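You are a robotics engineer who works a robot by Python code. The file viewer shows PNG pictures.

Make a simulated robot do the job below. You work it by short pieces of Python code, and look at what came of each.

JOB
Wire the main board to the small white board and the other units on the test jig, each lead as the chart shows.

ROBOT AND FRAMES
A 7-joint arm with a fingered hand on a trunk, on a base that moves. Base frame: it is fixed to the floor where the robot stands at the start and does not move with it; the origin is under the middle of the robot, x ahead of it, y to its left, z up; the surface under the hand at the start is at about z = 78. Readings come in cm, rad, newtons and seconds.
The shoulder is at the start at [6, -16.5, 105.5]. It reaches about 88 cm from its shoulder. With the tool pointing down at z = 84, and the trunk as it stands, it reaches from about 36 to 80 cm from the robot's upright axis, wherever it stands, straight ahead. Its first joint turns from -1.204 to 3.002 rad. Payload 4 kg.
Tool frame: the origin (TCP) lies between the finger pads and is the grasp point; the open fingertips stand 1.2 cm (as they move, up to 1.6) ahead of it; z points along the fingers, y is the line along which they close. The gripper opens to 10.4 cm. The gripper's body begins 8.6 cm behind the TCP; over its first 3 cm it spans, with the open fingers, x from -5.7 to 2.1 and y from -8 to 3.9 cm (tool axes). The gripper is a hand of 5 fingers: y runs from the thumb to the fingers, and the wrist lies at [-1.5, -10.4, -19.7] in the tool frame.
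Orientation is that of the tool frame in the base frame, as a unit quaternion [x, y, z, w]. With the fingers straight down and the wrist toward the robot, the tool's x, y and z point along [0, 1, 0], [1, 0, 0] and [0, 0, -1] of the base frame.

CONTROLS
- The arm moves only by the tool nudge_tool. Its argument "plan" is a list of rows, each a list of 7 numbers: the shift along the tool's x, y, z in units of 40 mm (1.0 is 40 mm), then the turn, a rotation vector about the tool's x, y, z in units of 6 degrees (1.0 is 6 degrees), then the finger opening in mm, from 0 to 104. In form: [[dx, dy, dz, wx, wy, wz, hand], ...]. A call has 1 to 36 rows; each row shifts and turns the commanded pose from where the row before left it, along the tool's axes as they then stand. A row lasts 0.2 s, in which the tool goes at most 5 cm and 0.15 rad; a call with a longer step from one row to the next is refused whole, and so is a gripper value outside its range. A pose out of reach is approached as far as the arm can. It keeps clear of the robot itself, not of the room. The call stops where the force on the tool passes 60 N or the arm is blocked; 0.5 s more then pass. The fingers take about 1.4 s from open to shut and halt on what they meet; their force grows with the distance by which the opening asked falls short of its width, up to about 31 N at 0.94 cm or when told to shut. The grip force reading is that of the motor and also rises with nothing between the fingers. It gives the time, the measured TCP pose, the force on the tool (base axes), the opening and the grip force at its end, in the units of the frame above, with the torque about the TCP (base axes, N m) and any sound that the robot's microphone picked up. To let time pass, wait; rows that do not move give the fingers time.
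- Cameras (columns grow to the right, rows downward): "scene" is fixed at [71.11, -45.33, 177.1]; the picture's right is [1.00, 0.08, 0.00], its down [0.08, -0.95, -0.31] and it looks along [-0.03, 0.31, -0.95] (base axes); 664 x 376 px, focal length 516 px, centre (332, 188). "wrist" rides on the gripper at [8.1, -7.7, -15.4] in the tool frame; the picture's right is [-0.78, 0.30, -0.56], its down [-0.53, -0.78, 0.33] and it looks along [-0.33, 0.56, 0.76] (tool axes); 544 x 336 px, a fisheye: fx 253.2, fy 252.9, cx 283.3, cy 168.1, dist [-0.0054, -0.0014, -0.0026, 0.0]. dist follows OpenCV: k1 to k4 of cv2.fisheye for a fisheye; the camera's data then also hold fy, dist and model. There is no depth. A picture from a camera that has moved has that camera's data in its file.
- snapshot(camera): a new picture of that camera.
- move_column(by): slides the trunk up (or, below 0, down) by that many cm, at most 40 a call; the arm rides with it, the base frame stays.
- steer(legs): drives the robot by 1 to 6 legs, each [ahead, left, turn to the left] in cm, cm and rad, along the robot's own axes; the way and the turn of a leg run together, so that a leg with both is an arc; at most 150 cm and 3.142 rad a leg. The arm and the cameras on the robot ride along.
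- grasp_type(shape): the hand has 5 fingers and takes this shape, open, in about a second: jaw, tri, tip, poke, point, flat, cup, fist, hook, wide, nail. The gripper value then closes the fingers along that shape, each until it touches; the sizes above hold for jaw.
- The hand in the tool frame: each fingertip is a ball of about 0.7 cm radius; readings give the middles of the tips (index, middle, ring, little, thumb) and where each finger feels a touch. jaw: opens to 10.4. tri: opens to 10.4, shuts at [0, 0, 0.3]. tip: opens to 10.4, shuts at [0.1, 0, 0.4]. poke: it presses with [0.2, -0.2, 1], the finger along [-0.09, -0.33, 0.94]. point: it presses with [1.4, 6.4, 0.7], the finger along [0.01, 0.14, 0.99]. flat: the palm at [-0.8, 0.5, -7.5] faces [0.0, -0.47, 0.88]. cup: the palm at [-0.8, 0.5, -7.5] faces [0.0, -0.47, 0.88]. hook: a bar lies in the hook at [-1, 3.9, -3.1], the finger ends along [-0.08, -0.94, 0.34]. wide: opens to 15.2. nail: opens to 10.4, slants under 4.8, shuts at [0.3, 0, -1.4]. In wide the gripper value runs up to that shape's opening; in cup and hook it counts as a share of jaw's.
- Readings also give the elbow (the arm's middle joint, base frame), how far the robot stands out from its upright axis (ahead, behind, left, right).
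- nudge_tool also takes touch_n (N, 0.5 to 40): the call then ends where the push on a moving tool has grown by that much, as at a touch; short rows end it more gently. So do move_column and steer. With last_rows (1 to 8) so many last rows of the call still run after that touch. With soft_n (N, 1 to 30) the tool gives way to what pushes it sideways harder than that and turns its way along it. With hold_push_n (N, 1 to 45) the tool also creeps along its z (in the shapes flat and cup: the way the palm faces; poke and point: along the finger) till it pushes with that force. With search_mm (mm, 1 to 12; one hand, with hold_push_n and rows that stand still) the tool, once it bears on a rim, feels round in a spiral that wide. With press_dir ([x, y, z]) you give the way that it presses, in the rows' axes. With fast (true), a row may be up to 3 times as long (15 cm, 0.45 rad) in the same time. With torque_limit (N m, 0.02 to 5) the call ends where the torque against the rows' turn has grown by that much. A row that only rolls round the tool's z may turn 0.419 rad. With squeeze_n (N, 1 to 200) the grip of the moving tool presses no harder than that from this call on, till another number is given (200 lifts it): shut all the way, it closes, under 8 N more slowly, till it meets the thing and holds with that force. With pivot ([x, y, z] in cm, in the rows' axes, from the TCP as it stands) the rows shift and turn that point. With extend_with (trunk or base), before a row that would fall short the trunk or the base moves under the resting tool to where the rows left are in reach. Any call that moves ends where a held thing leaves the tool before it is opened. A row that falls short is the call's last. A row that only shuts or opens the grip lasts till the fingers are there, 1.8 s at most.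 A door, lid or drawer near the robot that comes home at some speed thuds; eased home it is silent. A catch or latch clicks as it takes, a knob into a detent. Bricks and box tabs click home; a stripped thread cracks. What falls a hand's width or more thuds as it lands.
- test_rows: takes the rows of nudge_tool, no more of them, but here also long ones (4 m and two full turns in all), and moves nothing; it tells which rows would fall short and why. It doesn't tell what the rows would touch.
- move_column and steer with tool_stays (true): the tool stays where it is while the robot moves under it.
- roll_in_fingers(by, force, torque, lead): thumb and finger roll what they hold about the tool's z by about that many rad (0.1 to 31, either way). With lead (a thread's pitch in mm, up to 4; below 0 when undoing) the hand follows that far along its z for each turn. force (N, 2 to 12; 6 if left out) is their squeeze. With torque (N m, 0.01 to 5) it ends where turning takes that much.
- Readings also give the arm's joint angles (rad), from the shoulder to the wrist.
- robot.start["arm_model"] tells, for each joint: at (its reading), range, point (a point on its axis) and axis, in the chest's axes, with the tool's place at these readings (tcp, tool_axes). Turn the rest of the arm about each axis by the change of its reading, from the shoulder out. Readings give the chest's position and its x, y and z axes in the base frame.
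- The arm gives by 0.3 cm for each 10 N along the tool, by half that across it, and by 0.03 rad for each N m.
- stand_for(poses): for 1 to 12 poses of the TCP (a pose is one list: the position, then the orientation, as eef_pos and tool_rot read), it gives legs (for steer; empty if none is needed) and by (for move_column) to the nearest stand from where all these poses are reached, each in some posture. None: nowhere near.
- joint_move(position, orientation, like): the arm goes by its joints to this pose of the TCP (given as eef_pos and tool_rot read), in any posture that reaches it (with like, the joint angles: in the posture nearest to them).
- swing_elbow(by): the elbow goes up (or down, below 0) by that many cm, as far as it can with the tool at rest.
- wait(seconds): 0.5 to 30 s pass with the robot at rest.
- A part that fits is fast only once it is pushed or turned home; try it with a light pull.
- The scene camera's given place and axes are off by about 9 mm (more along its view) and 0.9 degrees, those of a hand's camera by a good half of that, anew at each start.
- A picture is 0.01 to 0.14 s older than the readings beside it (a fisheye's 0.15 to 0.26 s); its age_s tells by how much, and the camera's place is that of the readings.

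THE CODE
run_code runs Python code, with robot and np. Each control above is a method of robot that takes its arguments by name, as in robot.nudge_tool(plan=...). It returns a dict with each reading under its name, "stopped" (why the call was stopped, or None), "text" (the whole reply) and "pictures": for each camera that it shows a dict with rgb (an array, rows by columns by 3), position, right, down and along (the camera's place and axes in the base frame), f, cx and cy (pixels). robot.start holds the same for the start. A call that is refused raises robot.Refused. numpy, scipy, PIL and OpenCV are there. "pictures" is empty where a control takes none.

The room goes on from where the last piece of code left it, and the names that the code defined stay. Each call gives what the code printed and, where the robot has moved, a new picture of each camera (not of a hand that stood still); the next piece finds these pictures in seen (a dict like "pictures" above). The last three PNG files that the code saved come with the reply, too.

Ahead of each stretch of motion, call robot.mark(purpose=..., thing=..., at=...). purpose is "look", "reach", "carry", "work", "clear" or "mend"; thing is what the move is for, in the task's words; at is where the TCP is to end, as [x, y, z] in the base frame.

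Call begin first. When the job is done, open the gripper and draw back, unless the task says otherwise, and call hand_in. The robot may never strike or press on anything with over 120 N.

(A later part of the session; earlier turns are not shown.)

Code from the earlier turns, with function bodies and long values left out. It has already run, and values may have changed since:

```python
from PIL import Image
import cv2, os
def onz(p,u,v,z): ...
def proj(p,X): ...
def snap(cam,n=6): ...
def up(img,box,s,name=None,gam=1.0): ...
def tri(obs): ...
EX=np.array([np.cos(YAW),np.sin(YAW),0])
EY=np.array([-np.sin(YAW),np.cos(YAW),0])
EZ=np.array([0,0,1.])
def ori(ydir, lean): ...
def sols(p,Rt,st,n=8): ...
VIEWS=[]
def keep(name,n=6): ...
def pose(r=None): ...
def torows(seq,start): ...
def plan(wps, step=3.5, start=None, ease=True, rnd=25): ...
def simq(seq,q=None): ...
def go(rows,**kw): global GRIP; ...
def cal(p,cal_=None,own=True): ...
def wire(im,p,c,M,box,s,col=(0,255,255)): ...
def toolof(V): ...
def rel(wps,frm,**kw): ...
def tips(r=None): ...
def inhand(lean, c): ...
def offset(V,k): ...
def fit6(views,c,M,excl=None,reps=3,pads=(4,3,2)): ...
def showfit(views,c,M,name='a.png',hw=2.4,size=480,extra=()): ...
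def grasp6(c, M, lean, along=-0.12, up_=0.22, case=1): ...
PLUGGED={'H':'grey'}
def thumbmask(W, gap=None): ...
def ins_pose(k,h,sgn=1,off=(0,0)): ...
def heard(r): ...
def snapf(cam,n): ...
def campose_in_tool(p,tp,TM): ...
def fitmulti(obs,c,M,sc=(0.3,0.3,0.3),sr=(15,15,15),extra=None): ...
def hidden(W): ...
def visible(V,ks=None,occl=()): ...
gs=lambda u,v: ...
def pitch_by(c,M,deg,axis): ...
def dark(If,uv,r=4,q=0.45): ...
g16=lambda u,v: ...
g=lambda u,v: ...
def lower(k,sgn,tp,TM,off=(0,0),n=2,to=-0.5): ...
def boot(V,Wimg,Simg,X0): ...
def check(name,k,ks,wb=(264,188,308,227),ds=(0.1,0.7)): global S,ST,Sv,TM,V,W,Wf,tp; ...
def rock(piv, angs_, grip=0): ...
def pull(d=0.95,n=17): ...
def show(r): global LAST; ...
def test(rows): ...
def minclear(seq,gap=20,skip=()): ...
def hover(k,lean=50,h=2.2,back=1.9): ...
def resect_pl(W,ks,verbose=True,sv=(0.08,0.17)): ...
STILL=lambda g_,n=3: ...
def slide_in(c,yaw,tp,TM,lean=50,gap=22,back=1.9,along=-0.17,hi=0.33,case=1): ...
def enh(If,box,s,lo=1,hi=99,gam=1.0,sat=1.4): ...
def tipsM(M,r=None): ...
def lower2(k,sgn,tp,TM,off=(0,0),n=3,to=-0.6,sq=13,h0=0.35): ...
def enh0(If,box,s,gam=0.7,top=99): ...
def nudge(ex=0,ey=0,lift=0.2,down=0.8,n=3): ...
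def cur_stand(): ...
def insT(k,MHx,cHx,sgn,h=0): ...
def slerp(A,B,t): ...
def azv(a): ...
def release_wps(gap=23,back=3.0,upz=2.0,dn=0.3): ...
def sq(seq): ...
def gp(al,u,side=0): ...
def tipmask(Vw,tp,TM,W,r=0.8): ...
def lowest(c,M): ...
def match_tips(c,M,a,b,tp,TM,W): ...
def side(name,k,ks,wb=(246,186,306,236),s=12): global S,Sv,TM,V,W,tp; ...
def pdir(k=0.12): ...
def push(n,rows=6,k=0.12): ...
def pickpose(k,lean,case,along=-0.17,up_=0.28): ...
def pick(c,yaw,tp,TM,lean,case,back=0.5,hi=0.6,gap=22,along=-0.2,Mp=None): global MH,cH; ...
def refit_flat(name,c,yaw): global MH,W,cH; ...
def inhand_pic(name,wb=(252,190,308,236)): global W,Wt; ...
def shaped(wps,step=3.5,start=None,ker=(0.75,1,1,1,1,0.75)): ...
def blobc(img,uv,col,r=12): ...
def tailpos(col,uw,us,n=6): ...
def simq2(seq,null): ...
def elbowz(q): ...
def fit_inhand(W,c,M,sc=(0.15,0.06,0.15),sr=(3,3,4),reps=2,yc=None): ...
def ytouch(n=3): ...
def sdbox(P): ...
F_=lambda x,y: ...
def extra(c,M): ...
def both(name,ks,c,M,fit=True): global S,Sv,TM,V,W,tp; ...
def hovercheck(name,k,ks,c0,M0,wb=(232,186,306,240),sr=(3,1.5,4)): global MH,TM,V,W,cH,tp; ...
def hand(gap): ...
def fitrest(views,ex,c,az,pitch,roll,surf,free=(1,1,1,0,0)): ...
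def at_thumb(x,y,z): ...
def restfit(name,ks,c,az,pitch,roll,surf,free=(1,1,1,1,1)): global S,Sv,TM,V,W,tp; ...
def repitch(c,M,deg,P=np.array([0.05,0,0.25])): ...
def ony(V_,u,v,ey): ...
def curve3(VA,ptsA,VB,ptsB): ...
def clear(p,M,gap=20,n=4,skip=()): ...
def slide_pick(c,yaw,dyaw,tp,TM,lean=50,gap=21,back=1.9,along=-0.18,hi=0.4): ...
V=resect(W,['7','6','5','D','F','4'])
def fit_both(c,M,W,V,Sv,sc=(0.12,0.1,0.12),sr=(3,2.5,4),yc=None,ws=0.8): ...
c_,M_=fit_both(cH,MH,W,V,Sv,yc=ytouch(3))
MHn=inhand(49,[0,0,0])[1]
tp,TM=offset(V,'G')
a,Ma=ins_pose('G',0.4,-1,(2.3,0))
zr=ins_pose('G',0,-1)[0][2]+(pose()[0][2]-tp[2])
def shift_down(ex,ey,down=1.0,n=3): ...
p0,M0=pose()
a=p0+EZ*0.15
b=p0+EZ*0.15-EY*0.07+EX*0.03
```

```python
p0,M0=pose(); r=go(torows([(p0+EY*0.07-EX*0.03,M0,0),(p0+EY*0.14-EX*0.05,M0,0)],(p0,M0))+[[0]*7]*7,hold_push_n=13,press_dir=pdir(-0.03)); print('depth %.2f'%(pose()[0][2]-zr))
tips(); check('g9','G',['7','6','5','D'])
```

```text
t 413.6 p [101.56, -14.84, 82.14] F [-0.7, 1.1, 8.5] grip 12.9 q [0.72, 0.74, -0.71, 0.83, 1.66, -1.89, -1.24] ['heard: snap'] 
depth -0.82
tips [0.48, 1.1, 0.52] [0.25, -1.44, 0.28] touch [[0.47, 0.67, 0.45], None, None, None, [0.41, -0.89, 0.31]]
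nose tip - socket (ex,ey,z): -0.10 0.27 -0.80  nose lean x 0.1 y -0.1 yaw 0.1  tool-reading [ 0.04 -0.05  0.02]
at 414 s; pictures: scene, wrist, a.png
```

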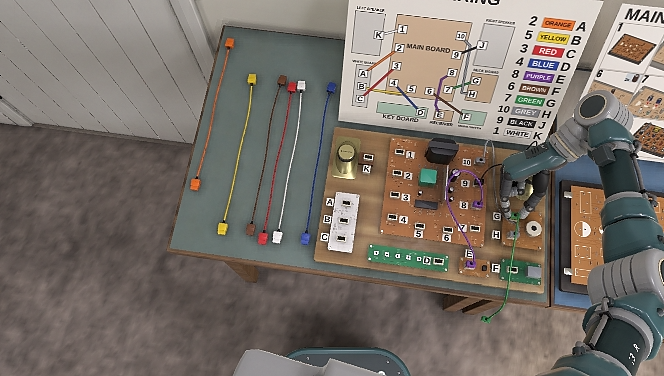

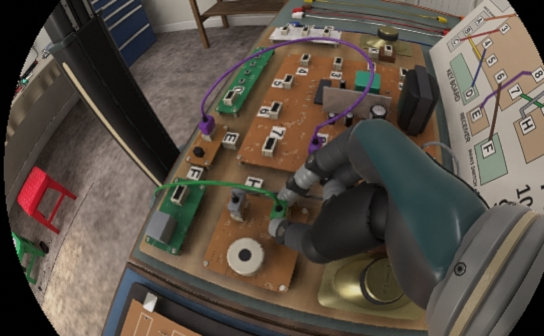

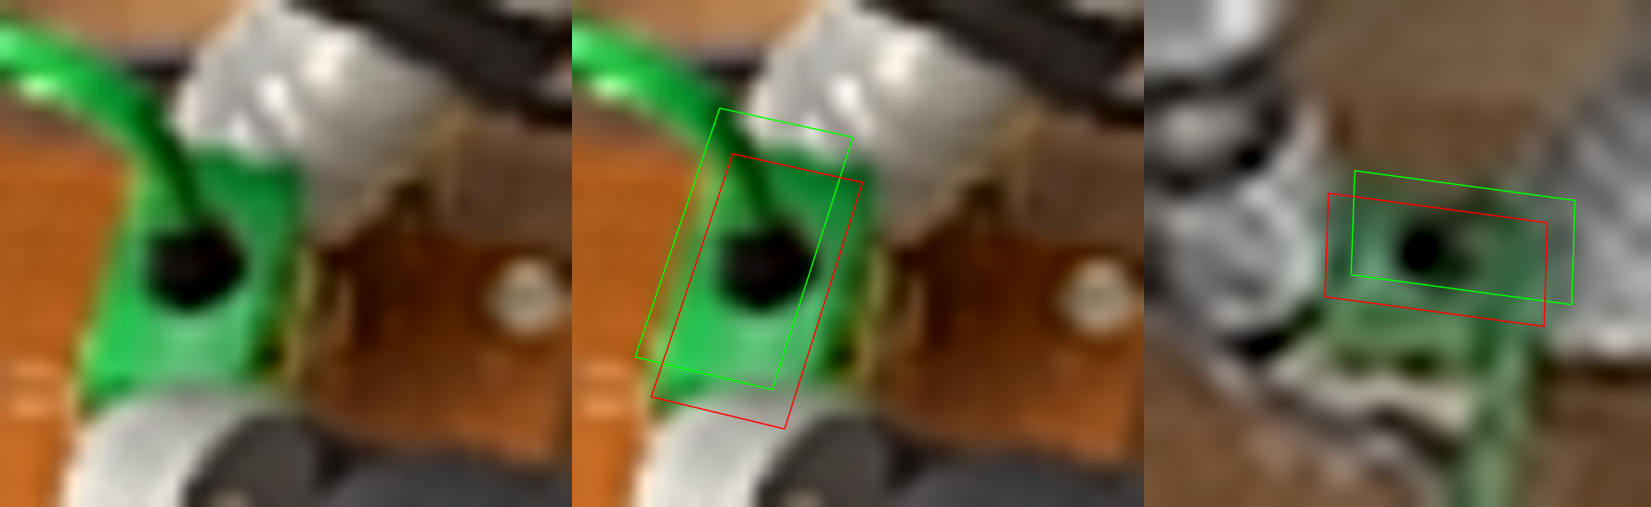

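```python
robot.mark(purpose='work',thing='light pull on green plug in socket G',at=list(map(float,pose()[0]+EZ*0.3)))
r=pull(0.9,14); PLUGGED['G']='green'
S=snap('scene',10); Sv=cal(S); Image.fromarray(up(S['rgb'],(465,280,535,335),14,None,0.8)).save('a.png')
b=blobc(S['rgb'],(485,319),(45,140,75),7); print(b,[np.round(onz(Sv,*b,z),1) for z in (66,68,70,72)])
```

```text
t 415.5 p [101.65, -15.05, 82.45] F [-0.1, -2.3, -3.0] grip 13.1 q [0.71, 0.75, -0.7, 0.86, 1.67, -1.89, -1.22]  
rose 0.31 []
(np.float64(487.5513349243412), np.float64(319.23239574839823)) [array([101.1, -33.5,  66. ]), array([100.5, -33.7,  68. ]), array([100. , -33.9,  70. ]), array([ 99.4, -34.1,  72. ])]
at 416 s; pictures: scene, wrist, a.png
```

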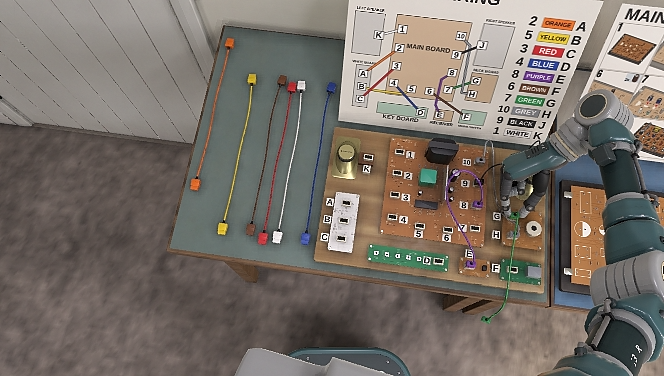

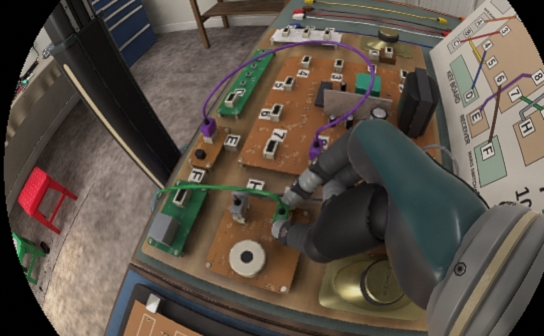

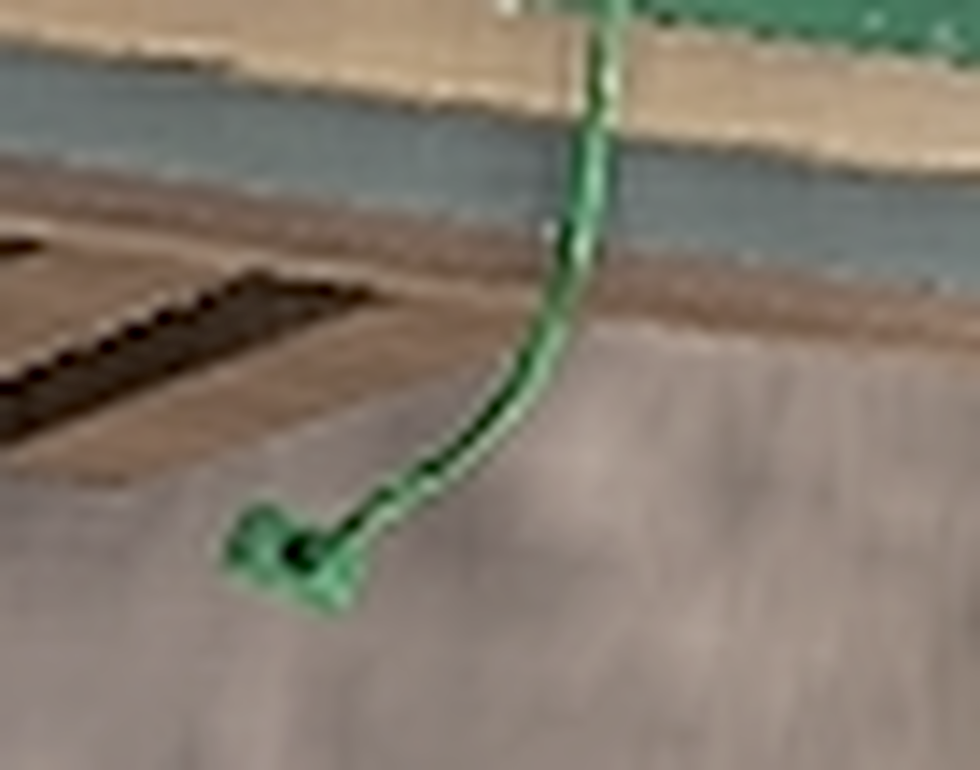

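```python
Stail=Sv
def hangM(az): return np.stack([-EZ,azv(az),np.cross(-EZ,azv(az))],1)
cT=np.array([100.3,-33.8,69.0]); MT_=hangM(-27)
pg,Mg=grasp6(cT,MT_,48,-0.22,0.0,2); pre=pg-Mg[:,2]*3.0-Mg[:,0]*0.8; print(Mg,clear(pg,Mg,24,3))
rows0,st,w=release_wps(dn=0.15,back=2.5)
wps=w+[((104,-17,91),slerp(st[1],Mg,0.2),24),((104,-33,90),slerp(st[1],Mg,0.65),24),(pre+[0.5,-3,6],Mg,25),(pre,Mg,25)]
rows,seq=plan(wps,step=3.8,start=st); o=sq(seq); mc=minclear(seq[2:],23); print(mc,test(rows0+rows))
```

```text
[[-0.34 -0.89  0.3 ]
 [-0.66  0.45  0.6 ]
 [-0.67  0.   -0.74]] [(0.7, 'table', 'litK'), (3.79, 'jig', 'litK'), (4.86, 'Fb', 'litK')]
n 17 min margin 0.12 at 0 [ 0.76  0.74 -0.75  0.81  1.69 -1.89 -1.23] end 0.52 [ 0.12  1.32 -1.69  1.99  1.84  0.93 -1.83] err 0.00
(2.02, 'table', 'litK', 14) True
at 416 s; pictures: scene, wrist
```

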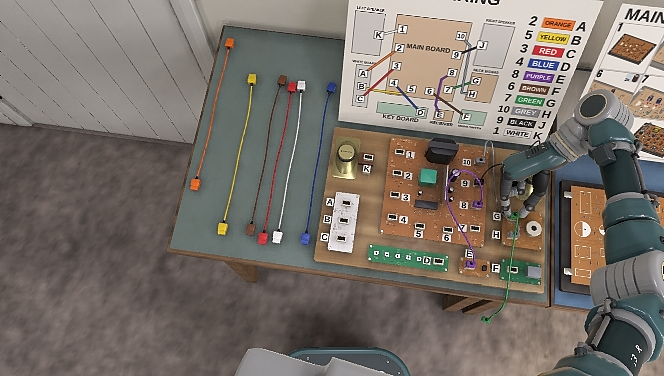

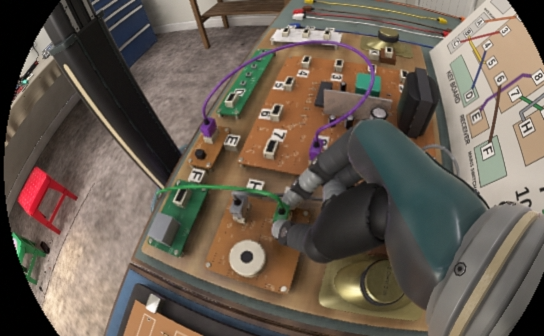

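```python
pg,Mg=grasp6(cT,MT_,42,-0.22,0.0,2); pre=pg-Mg[:,2]*3.0-Mg[:,0]*0.6; print(clear(pg,Mg,24,2))
cHx=Mg.T@(cT-pg); MHx=Mg.T@MT_; p7,M7=insT('7',MHx,cHx,1,1.2); print(clear(*insT('7',MHx,cHx,1,-0.9),17,5))
wps=w+[((104,-17,91),slerp(st[1],Mg,0.2),24),((104,-33,90),slerp(st[1],Mg,0.65),24),(pre+[0.5,-3,6],Mg,25),(pre,Mg,25)]
rows,seq=plan(wps,step=3.8,start=st)
wps2=[(pg,Mg,25),(pg+[0,-3,4],Mg,0),((99,-35,85),M7,0),((96,-25,89),M7,0),(p7,M7,0)]
rows2,seq2=plan(wps2,step=3.8,start=seq[-1]); o=simq(seq+seq2)
for x,s_ in list(zip(o,seq+seq2))[::2]: print(np.round(x[0],2),round(x[2],2),round(x[1],1),np.round(s_[0],0),np.round(elbowz(x[0]),0))
print(robot.test_rows(plan=(rows0+rows+rows2)[:36])['text'][:300],len(rows0+rows+rows2))
for q,m in sols(pg,Mg,cur_stand(),30): print('g',np.round(q,2),round(m,2))
for q,m in sols(p7,M7,cur_stand(),30): print('7',np.round(q,2),round(m,2))
```

```text
[(1.33, 'table', 'litK'), (4.35, 'jig', 'litK')]
[(0.3, 'S7', 'idxtip'), (1.2, 'main', 'idx'), (1.34, 'Hlab', 'thbtip'), (1.66, 'S6', 'idx'), (2.24, 'jig', 'thb')]
[ 0.76  0.74 -0.75  0.81  1.69 -1.89 -1.23] 0.12 0.0 [102. -14.  83.] [110. -32. 107.]
[ 0.69  0.96 -0.74  1.17  1.81 -1.76 -1.11] 0.25 0.0 [103. -15.  87.] [115. -36. 109.]
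[ 0.48  1.26 -0.65  1.59  1.91 -1.46 -1.07] 0.55 0.0 [104. -19.  91.] [121. -43. 115.]
[ 0.15  1.67 -0.66  1.95  2.07 -0.87 -1.19] 0.56 0.0 [104. -24.  91.] [123. -48. 127.]
[ 0.23  1.94 -1.05  2.23  2.17 -0.32 -1.44] 0.28 0.0 [104. -29.  90.] [122. -51. 135.]
[ 0.37  1.98 -1.49  2.39  2.01  0.13 -1.6 ] 0.12 0.0 [103. -34.  88.] [122. -54. 136.]
[ 0.17  1.74 -1.65  2.35  1.89  0.68 -1.8 ] 0.17 0.0 [102. -36.  83.] [123. -50. 128.]
[ 0.04  1.43 -1.73  2.16  1.76  1.09 -1.91] 0.35 0.0 [100. -38.  78.] [123. -50. 118.]
[ 0.02  1.28 -1.65  1.98  1.78  1.06 -1.9 ] 0.53 0.0 [ 99. -36.  73.] [121. -50. 113.]
[ 0.    1.24 -1.59  1.91  1.78  1.02 -1.87] 0.61 0.0 [100. -35.  71.] [121. -50. 112.]
[-0.05  1.3  -1.57  1.97  1.74  1.03 -1.87] 0.55 0.0 [100. -36.  73.] [122. -50. 113.]
[-0.05  1.52 -1.55  2.14  1.58  0.89 -1.84] 0.37 0.0 [100. -36.  79.] [123. -50. 121.]
[-0.01  1.73 -1.47  2.27  1.39  0.7  -1.69] 0.25 0.0 [ 99. -34.  85.] [123. -49. 128.]
[ 0.1   1.74 -1.3   2.32  1.57  0.48 -1.71] 0.19 0.0 [ 97. -28.  88.] [123. -49. 129.]
[ 0.17  1.59 -1.17  2.22  1.81  0.3  -1.87] 0.3 0.0 [ 95. -21.  86.] [123. -49. 124.]
[ 0.21  1.48 -1.14  2.12  1.9   0.22 -1.97] 0.4 0.0 [ 95. -19.  84.] [123. -48. 120.]
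every row is in reach
fingertips at the last pose, as now bent (base frame): [[93.5, -18.2, 84.0], [94.6, -22.3, 89.0], [94.8, -21.7, 90.7], [95.0, -21.3, 91.8], [96.0, -18.4, 84.2]] 33
g [-0.42  1.16 -1.01  1.84  1.67  0.78 -1.87] 0.68
g [-0.31  1.18 -1.15  1.84 -1.44 -0.83  1.28] 0.68
g [-0.79 -0.04  0.46  1.84  1.54 -0.66 -2.66] 0.34
g [-0.86  0.15  0.3   1.84 -1.42  0.44  0.45] 0.29
g [-0.89  0.76 -0.21  1.84  1.18  0.28 -1.73] 0.26
g [-0.92  0.52  0.01  1.84 -0.13  0.13 -0.58] 0.23
g [ 0.57 -0.38  2.25  1.84  0.45 -1.95  2.86] 0.02
7 [-0.48  1.3  -0.31  2.09  0.32 -0.06 -0.49] 0.42
7 [-0.36  1.37 -0.48  2.09 -0.77 -0.08  0.64] 0.42
7 [ 0.15  1.45 -1.05  2.09 -1.21 -0.19  1.14] 0.42
7 [-0.53  1.26 -0.24  2.09  0.84 -0.09 -1.04] 0.42
7 [ 0.09  1.45 -0.99  2.09  1.95  0.18 -2.02] 0.42
7 [-0.45  0.31  0.37  2.09 -1.95  1.05  1.13] 0.42
7 [-0.49  0.44  0.29  2.09  1.24 -0.91 -1.95] 0.42
7 [ 1.55 -0.01  2.57  2.09 -0.81 -1.78  2.14] 0.0
at 416 s; pictures: scene, wrist
```

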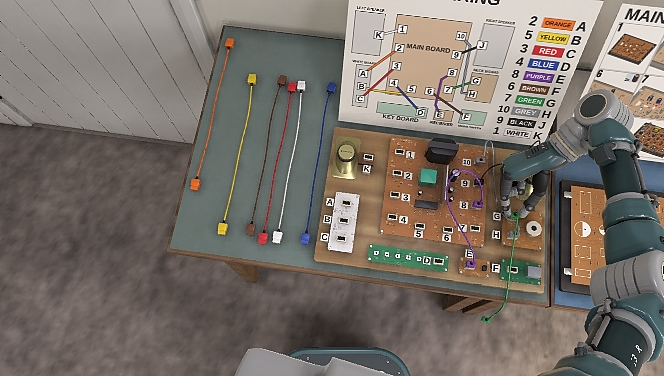

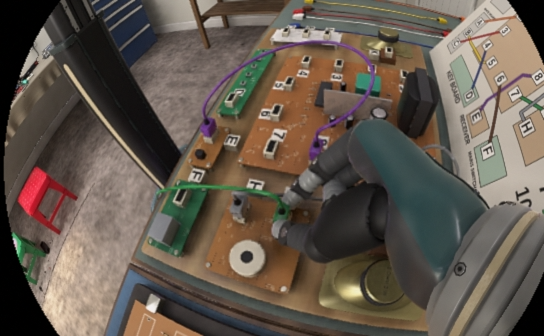

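```python
import inspect
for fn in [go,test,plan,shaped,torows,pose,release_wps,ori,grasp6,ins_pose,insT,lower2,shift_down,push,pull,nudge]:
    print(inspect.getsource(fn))
print(len(rows0),len(rows),pre,pg,cT)
```

```text
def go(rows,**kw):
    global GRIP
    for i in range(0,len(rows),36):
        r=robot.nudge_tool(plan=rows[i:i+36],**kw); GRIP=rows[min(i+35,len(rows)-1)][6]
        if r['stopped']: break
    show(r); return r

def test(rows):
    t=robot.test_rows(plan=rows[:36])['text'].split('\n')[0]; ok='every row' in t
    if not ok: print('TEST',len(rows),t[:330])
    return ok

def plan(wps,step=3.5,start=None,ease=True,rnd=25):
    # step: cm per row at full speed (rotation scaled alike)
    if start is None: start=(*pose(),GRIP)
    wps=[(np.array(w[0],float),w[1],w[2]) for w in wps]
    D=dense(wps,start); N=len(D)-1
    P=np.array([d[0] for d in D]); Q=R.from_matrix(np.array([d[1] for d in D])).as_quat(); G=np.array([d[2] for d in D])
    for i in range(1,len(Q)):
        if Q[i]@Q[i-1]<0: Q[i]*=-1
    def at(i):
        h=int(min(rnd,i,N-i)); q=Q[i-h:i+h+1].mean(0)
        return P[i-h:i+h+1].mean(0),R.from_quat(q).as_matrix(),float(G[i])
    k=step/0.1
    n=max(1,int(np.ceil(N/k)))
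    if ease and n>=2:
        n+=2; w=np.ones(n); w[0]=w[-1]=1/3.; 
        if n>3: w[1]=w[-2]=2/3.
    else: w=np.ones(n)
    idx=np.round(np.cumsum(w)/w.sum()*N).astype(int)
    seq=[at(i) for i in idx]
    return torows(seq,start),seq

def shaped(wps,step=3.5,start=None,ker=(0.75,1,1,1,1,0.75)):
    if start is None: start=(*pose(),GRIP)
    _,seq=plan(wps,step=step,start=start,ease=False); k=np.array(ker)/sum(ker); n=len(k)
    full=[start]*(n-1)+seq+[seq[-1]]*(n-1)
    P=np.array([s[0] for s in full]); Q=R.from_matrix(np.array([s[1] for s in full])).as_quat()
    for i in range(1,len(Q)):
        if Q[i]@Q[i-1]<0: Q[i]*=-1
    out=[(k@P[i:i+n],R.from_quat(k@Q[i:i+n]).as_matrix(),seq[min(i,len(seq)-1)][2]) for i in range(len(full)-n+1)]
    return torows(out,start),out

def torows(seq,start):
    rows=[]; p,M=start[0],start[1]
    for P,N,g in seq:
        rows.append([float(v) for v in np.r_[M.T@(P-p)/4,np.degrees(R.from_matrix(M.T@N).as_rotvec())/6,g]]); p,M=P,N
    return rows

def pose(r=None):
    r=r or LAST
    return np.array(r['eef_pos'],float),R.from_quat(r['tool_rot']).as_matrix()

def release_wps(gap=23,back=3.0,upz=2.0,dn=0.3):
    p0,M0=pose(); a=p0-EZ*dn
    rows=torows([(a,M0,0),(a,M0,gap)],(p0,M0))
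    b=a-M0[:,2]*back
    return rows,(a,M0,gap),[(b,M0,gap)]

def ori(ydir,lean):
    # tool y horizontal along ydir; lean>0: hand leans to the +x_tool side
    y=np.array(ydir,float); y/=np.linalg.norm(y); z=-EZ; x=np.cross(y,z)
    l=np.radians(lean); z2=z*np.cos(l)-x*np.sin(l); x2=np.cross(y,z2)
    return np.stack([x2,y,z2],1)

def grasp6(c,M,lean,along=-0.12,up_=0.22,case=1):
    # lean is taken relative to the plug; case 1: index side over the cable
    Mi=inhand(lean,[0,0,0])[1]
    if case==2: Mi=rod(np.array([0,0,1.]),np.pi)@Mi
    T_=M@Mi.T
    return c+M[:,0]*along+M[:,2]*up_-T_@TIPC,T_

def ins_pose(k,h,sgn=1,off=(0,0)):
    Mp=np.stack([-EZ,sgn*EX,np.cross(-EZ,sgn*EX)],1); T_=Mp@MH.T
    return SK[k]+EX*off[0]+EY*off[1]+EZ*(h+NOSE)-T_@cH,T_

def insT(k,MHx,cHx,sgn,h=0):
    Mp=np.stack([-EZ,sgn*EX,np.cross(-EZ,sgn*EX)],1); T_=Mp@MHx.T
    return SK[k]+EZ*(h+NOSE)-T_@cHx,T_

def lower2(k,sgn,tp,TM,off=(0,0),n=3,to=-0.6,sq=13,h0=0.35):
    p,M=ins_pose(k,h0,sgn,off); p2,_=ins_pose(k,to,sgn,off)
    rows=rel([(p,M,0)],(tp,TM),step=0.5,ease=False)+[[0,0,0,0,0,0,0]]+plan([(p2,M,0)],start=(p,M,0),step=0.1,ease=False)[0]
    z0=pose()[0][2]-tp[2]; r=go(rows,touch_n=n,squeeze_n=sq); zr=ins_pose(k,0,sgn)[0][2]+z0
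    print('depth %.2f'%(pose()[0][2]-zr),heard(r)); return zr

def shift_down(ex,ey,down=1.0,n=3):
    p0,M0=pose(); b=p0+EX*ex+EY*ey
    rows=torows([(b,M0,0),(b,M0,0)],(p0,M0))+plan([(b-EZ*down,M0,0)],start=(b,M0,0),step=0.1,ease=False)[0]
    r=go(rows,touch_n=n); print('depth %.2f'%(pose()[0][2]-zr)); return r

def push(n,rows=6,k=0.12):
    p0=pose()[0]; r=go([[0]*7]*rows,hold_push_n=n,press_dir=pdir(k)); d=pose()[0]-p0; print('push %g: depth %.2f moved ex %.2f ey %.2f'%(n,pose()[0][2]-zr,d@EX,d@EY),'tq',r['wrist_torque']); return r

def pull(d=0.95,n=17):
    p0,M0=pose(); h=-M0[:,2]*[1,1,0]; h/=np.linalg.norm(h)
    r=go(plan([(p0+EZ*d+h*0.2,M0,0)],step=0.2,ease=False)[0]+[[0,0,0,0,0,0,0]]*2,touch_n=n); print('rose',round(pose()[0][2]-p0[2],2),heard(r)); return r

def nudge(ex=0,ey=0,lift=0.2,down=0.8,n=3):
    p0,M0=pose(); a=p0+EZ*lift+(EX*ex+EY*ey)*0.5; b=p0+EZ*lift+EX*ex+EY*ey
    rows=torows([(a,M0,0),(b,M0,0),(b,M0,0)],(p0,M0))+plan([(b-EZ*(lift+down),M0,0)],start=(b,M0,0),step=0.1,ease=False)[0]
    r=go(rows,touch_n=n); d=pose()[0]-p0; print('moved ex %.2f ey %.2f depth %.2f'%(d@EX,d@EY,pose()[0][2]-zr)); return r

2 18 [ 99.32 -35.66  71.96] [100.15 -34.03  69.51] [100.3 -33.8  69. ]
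at 416 s; pictures: none, as the robot has not moved
```

```python
print(np.round(rows0,2)); print(np.round(rows,2))
robot.mark(purpose="clear",thing="green lead's plug in socket G",at=[float(v) for v in w[0][0]])
r=go(rows0+rows[:3])
if not r['stopped']:
    robot.mark(purpose="reach",thing="green lead's free plug",at=[float(v) for v in pre])
    r=go(rows[3:]+STILL if isinstance(STILL[0],list) else rows[3:])
print(STILL)
```

```text
[[-0.02  0.    0.03  0.    0.    0.    0.  ]
 [ 0.    0.    0.    0.    0.    0.   23.  ]]
[[ 0.    0.   -0.29 -0.   -0.    0.   23.  ]
 [ 0.22 -0.1  -0.37 -0.01 -0.37  0.11 23.1 ]
 [ 0.59 -0.27 -0.33 -0.03 -1.01  0.3  23.48]
 [ 0.57 -0.3  -0.32 -0.03 -1.05  0.31 23.84]
 [ 0.56 -0.19  0.   -0.03 -1.08  0.32 24.  ]
 [ 0.61 -0.11  0.26 -0.03 -1.08  0.32 24.  ]
 [ 0.61 -0.13  0.19 -0.03 -1.05  0.31 24.  ]
 [ 0.64 -0.15  0.12 -0.03 -1.08  0.32 24.  ]
 [ 0.65 -0.17  0.05 -0.03 -1.08  0.32 24.  ]
 [ 0.64 -0.18 -0.01 -0.03 -1.08  0.32 24.  ]
 [ 0.56  0.    0.25 -0.03 -1.08  0.32 24.13]
 [ 0.56  0.15  0.44 -0.03 -1.05  0.31 24.34]
 [ 0.62  0.14  0.4  -0.03 -1.08  0.32 24.55]
 [ 0.67  0.11  0.32 -0.03 -1.08  0.32 24.77]
 [ 0.63  0.11  0.31 -0.03 -0.92  0.27 24.98]
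 [ 0.44  0.2   0.64 -0.01 -0.26  0.08 25.  ]
 [ 0.25  0.16  0.51  0.   -0.    0.   25.  ]
 [ 0.12  0.08  0.26 -0.    0.    0.   25.  ]]
t 417.9 p [102.72, -15.17, 87.5] F [-0.7, 0.1, 1.0] grip 0.0 q [0.62, 0.92, -0.59, 1.19, 1.73, -1.81, -1.09]  
Traceback (most recent call last):
  File "code222", line 6, in <module>
    r=go(rows[3:]+STILL if isinstance(STILL[0],list) else rows[3:])
                                      ~~~~~^^^
TypeError: 'function' object is not subscriptable
at 418 s; pictures: scene, wrist
```

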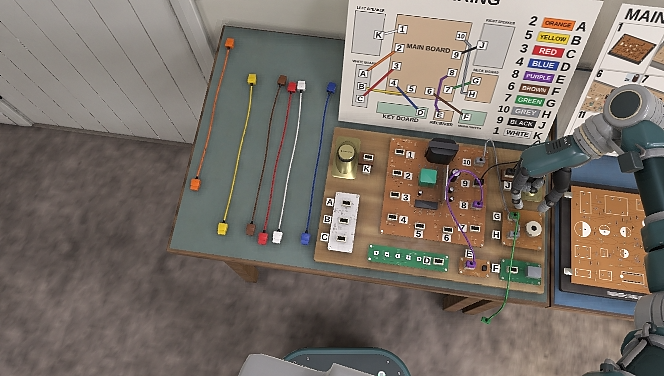

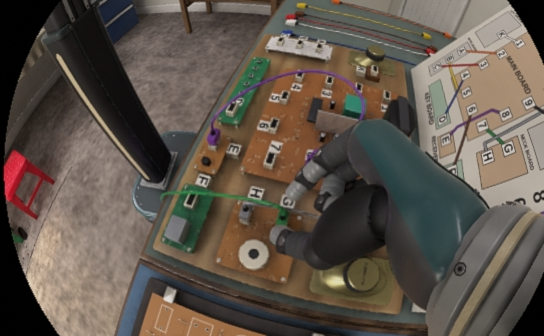

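```python
S=snap('scene',8); Sv=cal(S)
uv=proj(Sv,cT); print(uv, blobc(S['rgb'],uv,(20,130,50),10), blobc(Stail['rgb'],uv,(20,130,50),10))
Stail=S
r=go(rows[3:]+[[0,0,0,0,0,0,25]]*2)
```

```text
[487.82 319.26] (np.float64(485.8216627043325), np.float64(320.11759528547265)) (np.float64(487.0077615399202), np.float64(319.9883780979398))
t 421.9 p [99.4, -35.45, 72.0] F [-0.8, -0.9, -0.2] grip 0.1 q [0.39, 1.23, -2.07, 1.95, 1.85, 1.17, -1.85]
at 422 s; pictures: scene, wrist
```

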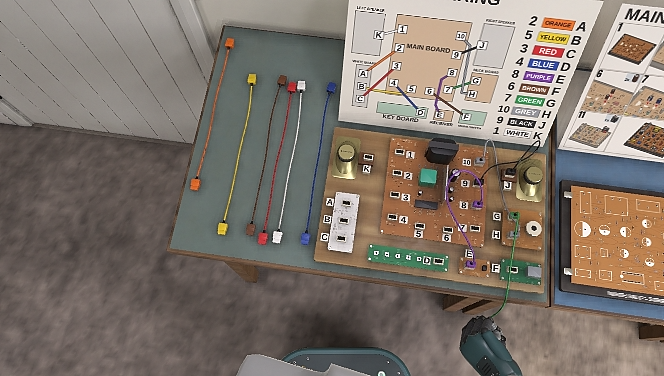

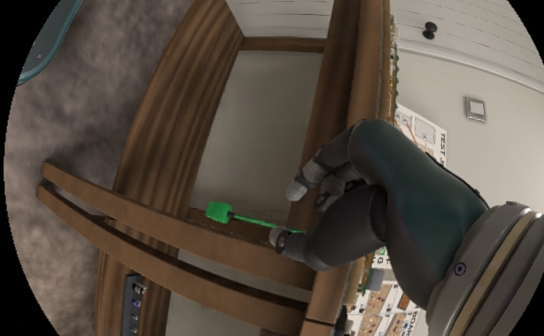

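```python
W=keep('gt1',8); V=cal(W,own=False); tp,TM=toolof(V); Sv=cal(Stail)
bw=blobc(W['rgb'],(218,212),(20,150,50),12); bs=blobc(Stail['rgb'],(486,320),(20,130,50),10)
X,res=tri([(V,*bw),(Sv,*bs)]); print(bw,bs,X,res, proj(V,cT))
best=[]
for az in (-60,-27,0,30):
    c,M,e=fit6([V,Sv],X,hangM(az)); best.append((e,c,M)); print(az,round(e,2),c,'nose',np.round(M[:,0],2),'w az',round(np.degrees(np.arctan2(M[1,1],M[0,1])),1),'w z',round(M[2,1],2))
e,c,M=min(best,key=lambda b:b[0]); showfit([V,Sv],c,M,size=600)
```

```text
(np.float64(219.58807959070697), np.float64(211.36592984888154)) (np.float64(485.8216627043325), np.float64(320.11759528547265)) [100.9  -33.64  65.39] [array([-0. , -0.1]), array([0., 0.])] [256.84 214.17]
-60 6.67 [100.93 -33.5   65.51] nose [ 0.01 -0.   -1.  ] w az -19.9 w z 0.01
-27 6.58 [100.92 -33.5   65.49] nose [ 0.02  0.02 -1.  ] w az -19.7 w z 0.01
0 7.91 [100.96 -33.46  65.47] nose [-0.   -0.02 -1.  ] w az 4.6 w z -0.0
30 7.88 [100.96 -33.45  65.46] nose [-0.   -0.03 -1.  ] w az 5.8 w z -0.01
at 422 s; pictures: a.png
```

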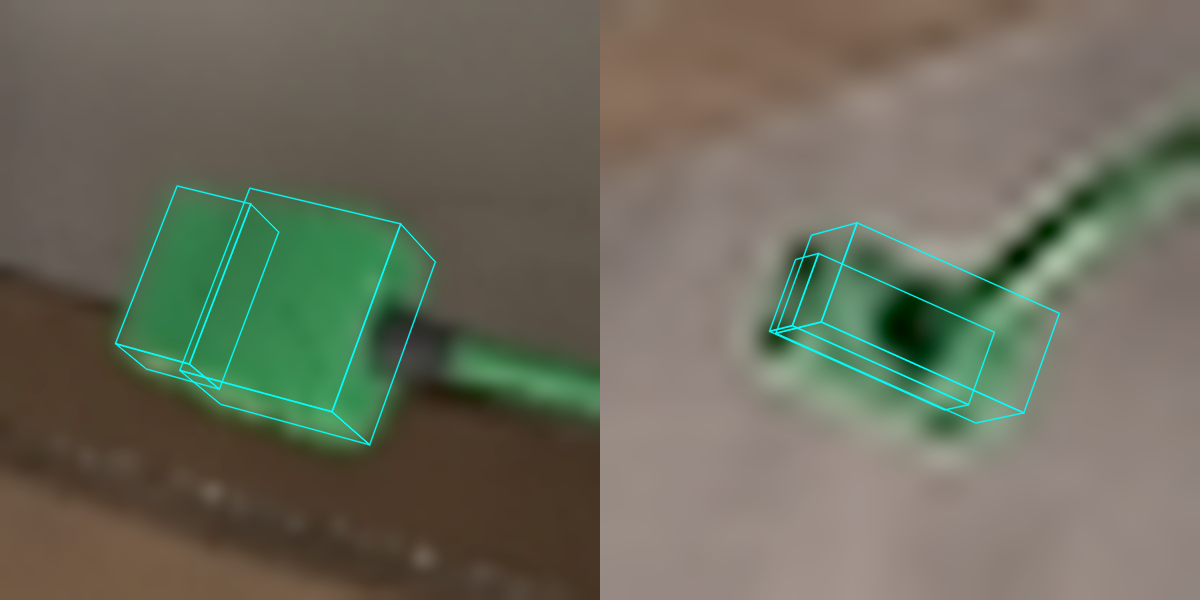

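```python
cT=c.copy(); MT_=hangM(-20)
pg,Mg=grasp6(cT,MT_,42,-0.22,0.0,2); print(pg,Mg)
pre=pg-Mg[:,2]*1.6
rows,seq=plan([(pg-Mg[:,2]*3+EZ*0.8,Mg,25),(pre,Mg,25)],start=(tp,TM,25),step=2.0,rnd=10)
print(minclear(seq+[(pg,Mg,25)],25)); o=sq(seq+[(pg,Mg,25)]); test(rows); print(len(rows))
```

```text
[100.8  -33.75  66.  ] [[-0.23 -0.94  0.25]
 [-0.63  0.34  0.7 ]
 [-0.74  0.   -0.67]]
(2.9, 'table', 'litK', 0)
n 6 min margin 0.57 at 0 [ 0.34  1.23 -2.    1.92  1.81  1.12 -1.83] end 0.82 [ 0.16  1.16 -1.75  1.66  1.63  0.95 -1.68] err 0.00
5
at 422 s; pictures: scene, wrist
```

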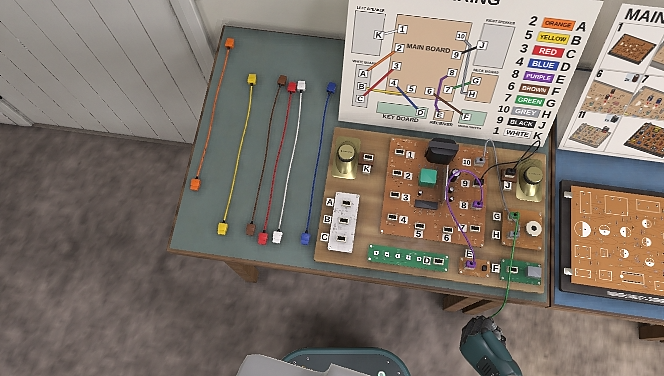

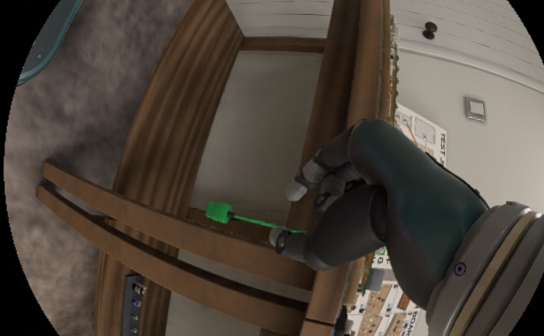

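```python
robot.mark(purpose="reach",thing="green lead's free plug",at=[float(v) for v in pg])
rows,seq=plan([(pg-Mg[:,2]*3+EZ*0.8,Mg,25),(pre,Mg,25),(pg-Mg[:,2]*0.3,Mg,25)],start=(tp,TM,25),step=1.5,rnd=8)
r=go(rows+STILL(25,2))
V1=V
W=keep('gt2',8); V=cal(W,own=False); tp,TM=toolof(V)
c,M,e=fit6([V,V1,Sv],cT,MT_,excl=[thumbmask(W)|tipmask(V,tp,TM,W),None,None]); print(e,c,'nose',np.round(M[:,0],2),'w az',round(np.degrees(np.arctan2(M[1,1],M[0,1])),1))
print('tips',[np.round(M.T@(tp+TM@W['tips'][i]-c),2) for i in(0,4)])
showfit([V,V1,Sv],c,M,size=600)
```

```text
t 423.8 p [100.61, -34.05, 66.31] F [-0.4, -0.5, -0.1] grip 0.0 q [0.39, 1.13, -2.07, 1.69, 1.73, 1.07, -1.69]  
6.186728884520734 [100.79 -34.47  65.9 ] nose [ 0.03  0.17 -0.99] w az -10.2
tips [array([ 0.03, -2.09, -0.98]), array([-0.18,  1.74, -0.24])]
at 424 s; pictures: scene, wrist, a.png
```

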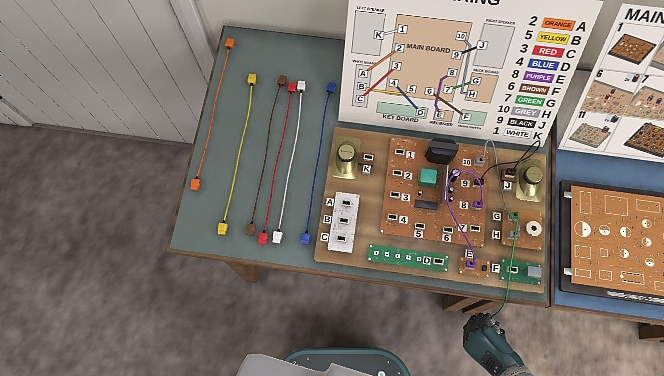

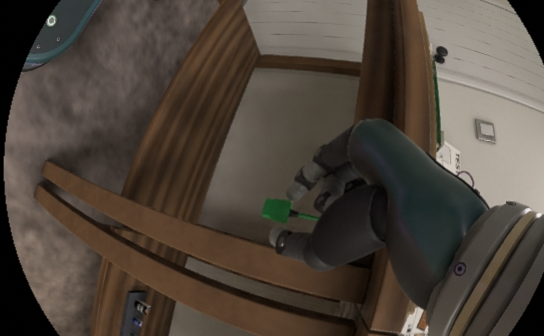

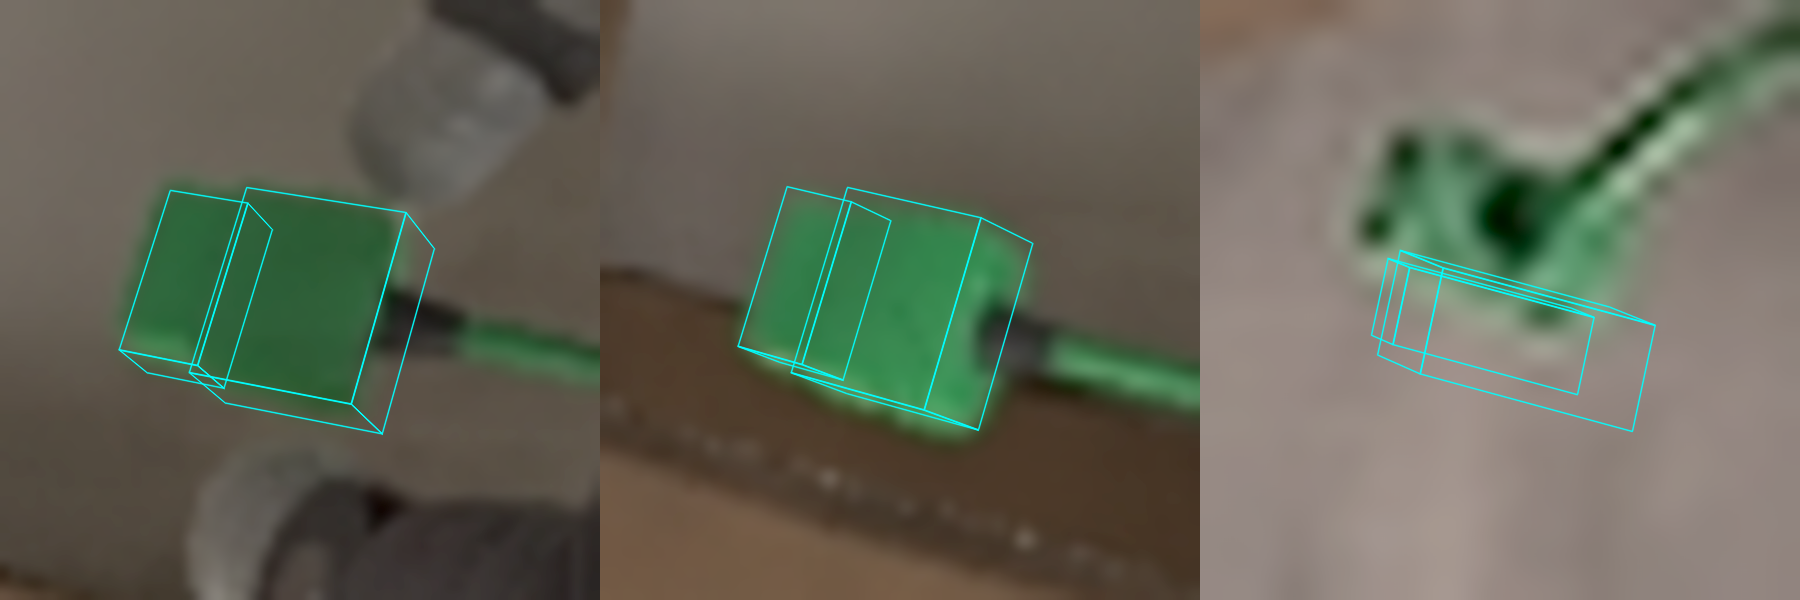

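```python
S=snap('scene',6)
for i in range(4):
    Wx=keep('tmp',1); VIEWS.pop(); print(np.round(blobc(Wx['rgb'],(277,210),(20,110,40),20),1))
W=keep('gt2',8); V=cal(W,own=False); tp,TM=toolof(V)
a=up(Stail['rgb'],(460,270,530,350),8,None,0.8); b=up(S['rgb'],(460,270,530,350),8,None,0.8); cc=up(W['rgb'],(250,165,350,265),6.4,None,0.7)
Image.fromarray(np.hstack([a,b,cc[:640]])).save('a.png')
for az in (-30,-20,-10):
    c,M,e=fit6([V],cT,hangM(az),excl=[thumbmask(W)|tipmask(V,tp,TM,W)]); print(round(e,2),c,'nose',np.round(M[:,0],2),'w az',round(np.degrees(np.arctan2(M[1,1],M[0,1])),1))
c1,M1,e=fit6([V1],cT,MT_); print(round(e,2),c1,'nose',np.round(M1[:,0],2),'w az',round(np.degrees(np.arctan2(M1[1,1],M1[0,1])),1))
print(V['position'],V1['position'])
```

```text
[267.8 208.7]
[267.5 209.8]
[268.1 210. ]
[268.  209.1]
4.64 [100.68 -33.91  65.71] nose [ 0.01  0.07 -1.  ] w az -1.2
4.65 [100.69 -33.93  65.72] nose [ 0.02  0.06 -1.  ] w az -2.4
4.65 [100.71 -34.14  65.78] nose [ 0.01  0.1  -1.  ] w az -1.7
6.19 [100.95 -33.36  65.44] nose [ 0.02  0.01 -1.  ] w az -20.2
[102.3  -52.88  70.3 ] [ 98.92 -54.37  75.93]
at 424 s; pictures: a.png
```

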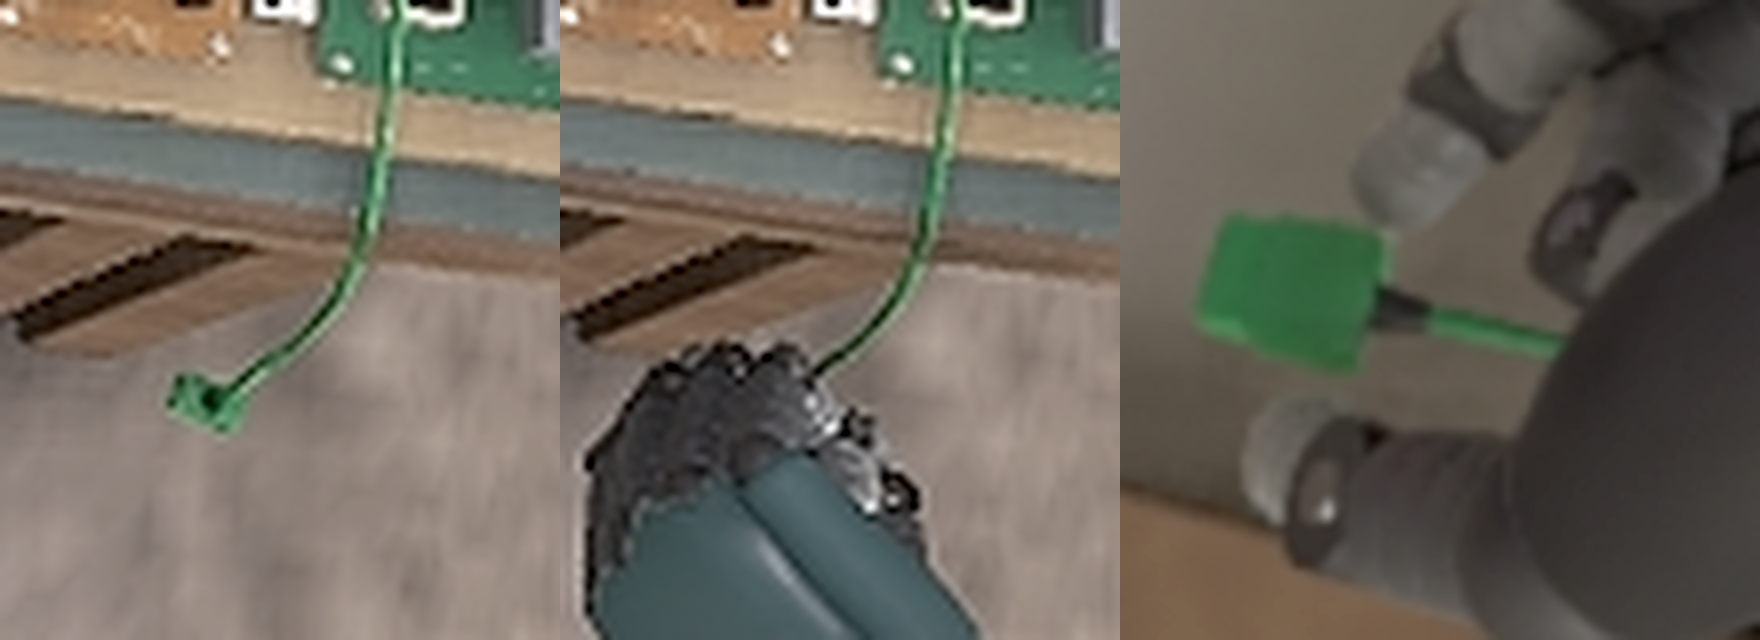

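```python
Sv2=cal(S); bx=(462,300,512,350); s=16
im=up(S['rgb'],bx,s,None,0.6).copy()
C,Rr,N=hand(25)
for P,r_,n in zip(C,Rr,N):
    X=tp+TM@P; uv=proj(Sv2,X); 
    if n.endswith('tip') or n=='nail' or n.endswith('K'): cv2.circle(im,tuple(((uv+0.5-bx[:2])*s).astype(int)),int(r_*Sv2['f']/np.linalg.norm(X-Sv2['position'])*s),(255,255,0),1)
wire(im,Sv2,cT,MT_,bx,s)
c,M,e=fit6([V,Sv],cT,MT_,excl=[thumbmask(W)|tipmask(V,tp,TM,W),None]); print(round(e,2),c,'nose',np.round(M[:,0],2),'w az',round(np.degrees(np.arctan2(M[1,1],M[0,1])),1))
print('tips',[np.round(M.T@(tp+TM@W['tips'][i]-c),2) for i in(0,4)], tp-pose()[0])
wb=(250,175,310,250); i2=up(W['rgb'],wb,800/75,None,0.7).copy(); wire(i2,V,c,M,wb,800/75)
Image.fromarray(np.hstack([im,i2[:800]])).save('a.png')
```

```text
5.18 [100.67 -33.6   65.62] nose [ 0.03 -0.01 -1.  ] w az -10.4
tips [array([-0.48, -1.8 , -0.13]), array([-0.43,  2.03,  0.62])] [0. 0. 0.]
at 424 s; pictures: a.png
```

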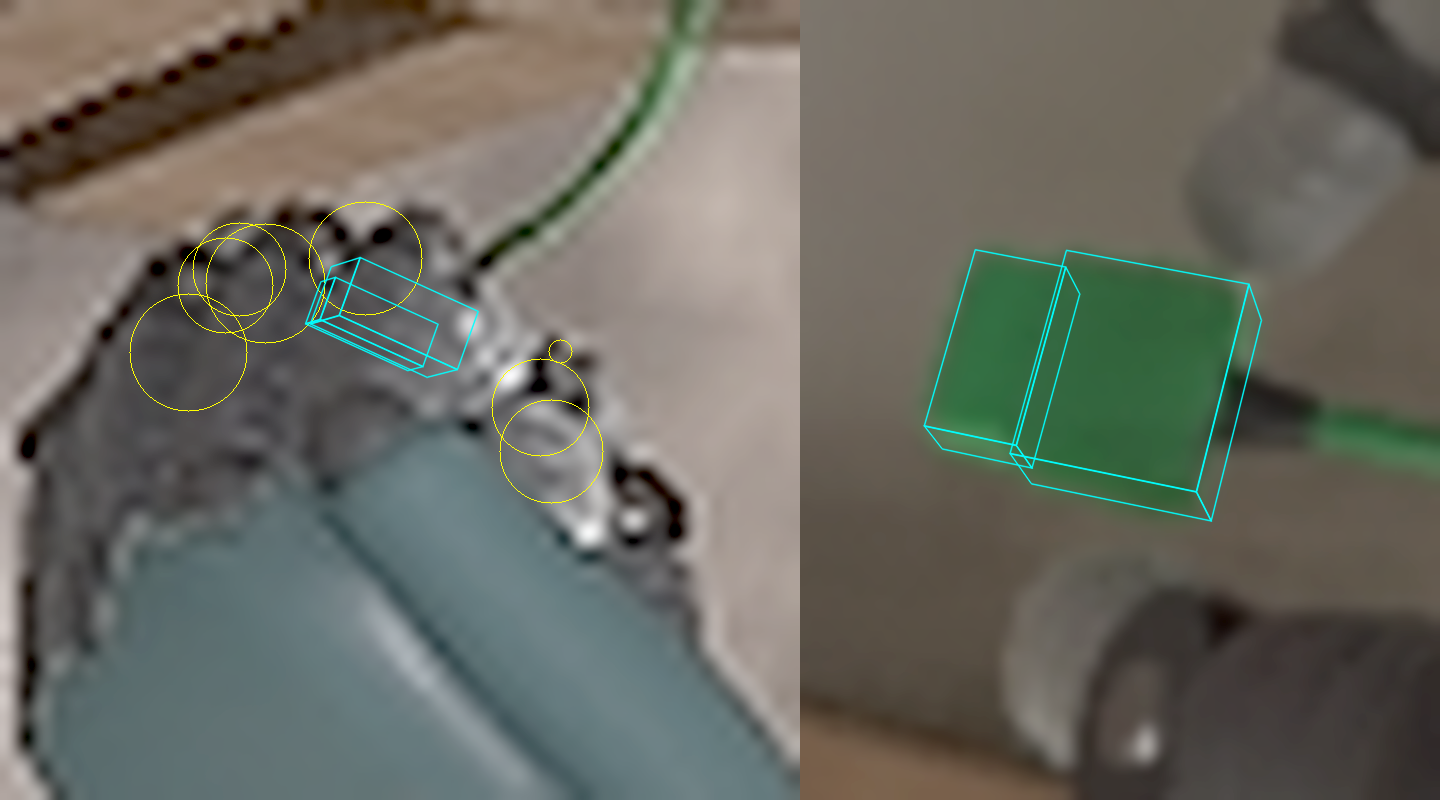

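```python
cT=np.array([100.67,-33.6,65.62]); pg,Mg=grasp6(cT,MT_,42,-0.22,0.0,2); print(pg-tp)
rows=rel([(pg,Mg,25)],(tp,TM),step=0.4,ease=False)+STILL(25,1)
r=go(rows); print(pose()[0]-pg)
r=go([[0,0,0,0,0,0,0]]+STILL(0,2),squeeze_n=12.5); tips()
W=keep('gt3',8); V=cal(W,own=False); tp,TM=toolof(V)
cH,MH=fit_inhand(W,TM.T@(cT-tp),TM.T@MT_,sc=(0.2,0.1,0.2),sr=(4,4,4),yc=ytouch(1)); print(cH,MH,'tips',[np.round(MH.T@(W['tips'][i]-cH),2) for i in(0,4)])
inhand_pic('gt3',(248,180,312,240))
```

```text
[-0.06  0.2  -0.18]
t 424.3 p [100.56, -33.85, 66.11] F [0.0, 0.2, -0.4] grip 0.1 q [0.39, 1.12, -2.06, 1.68, 1.73, 1.07, -1.69]  
[ 0.01  0.   -0.02]
t 426.2 p [100.57, -33.83, 66.13] F [1.1, -0.3, -0.1] grip 12.5 q [0.39, 1.12, -2.06, 1.68, 1.73, 1.07, -1.69]  
tips [0.15, 1.21, 0.46] [0.0, -1.43, 0.17] touch [[0.0, 0.85, 0.39], None, None, None, [0.04, -0.81, 0.2]]
inhand dx [-0.08  0.03  0.13  0.43  1.48  1.59] e 5.9
[0.13 0.01 0.65] [[ 0.73 -0.02  0.69]
 [-0.02 -1.    0.  ]
 [ 0.69 -0.02 -0.73]] tips [array([-0.15, -1.19,  0.16]), array([-0.39,  1.46,  0.26])]
at 426 s; pictures: scene, wrist, a.png
```

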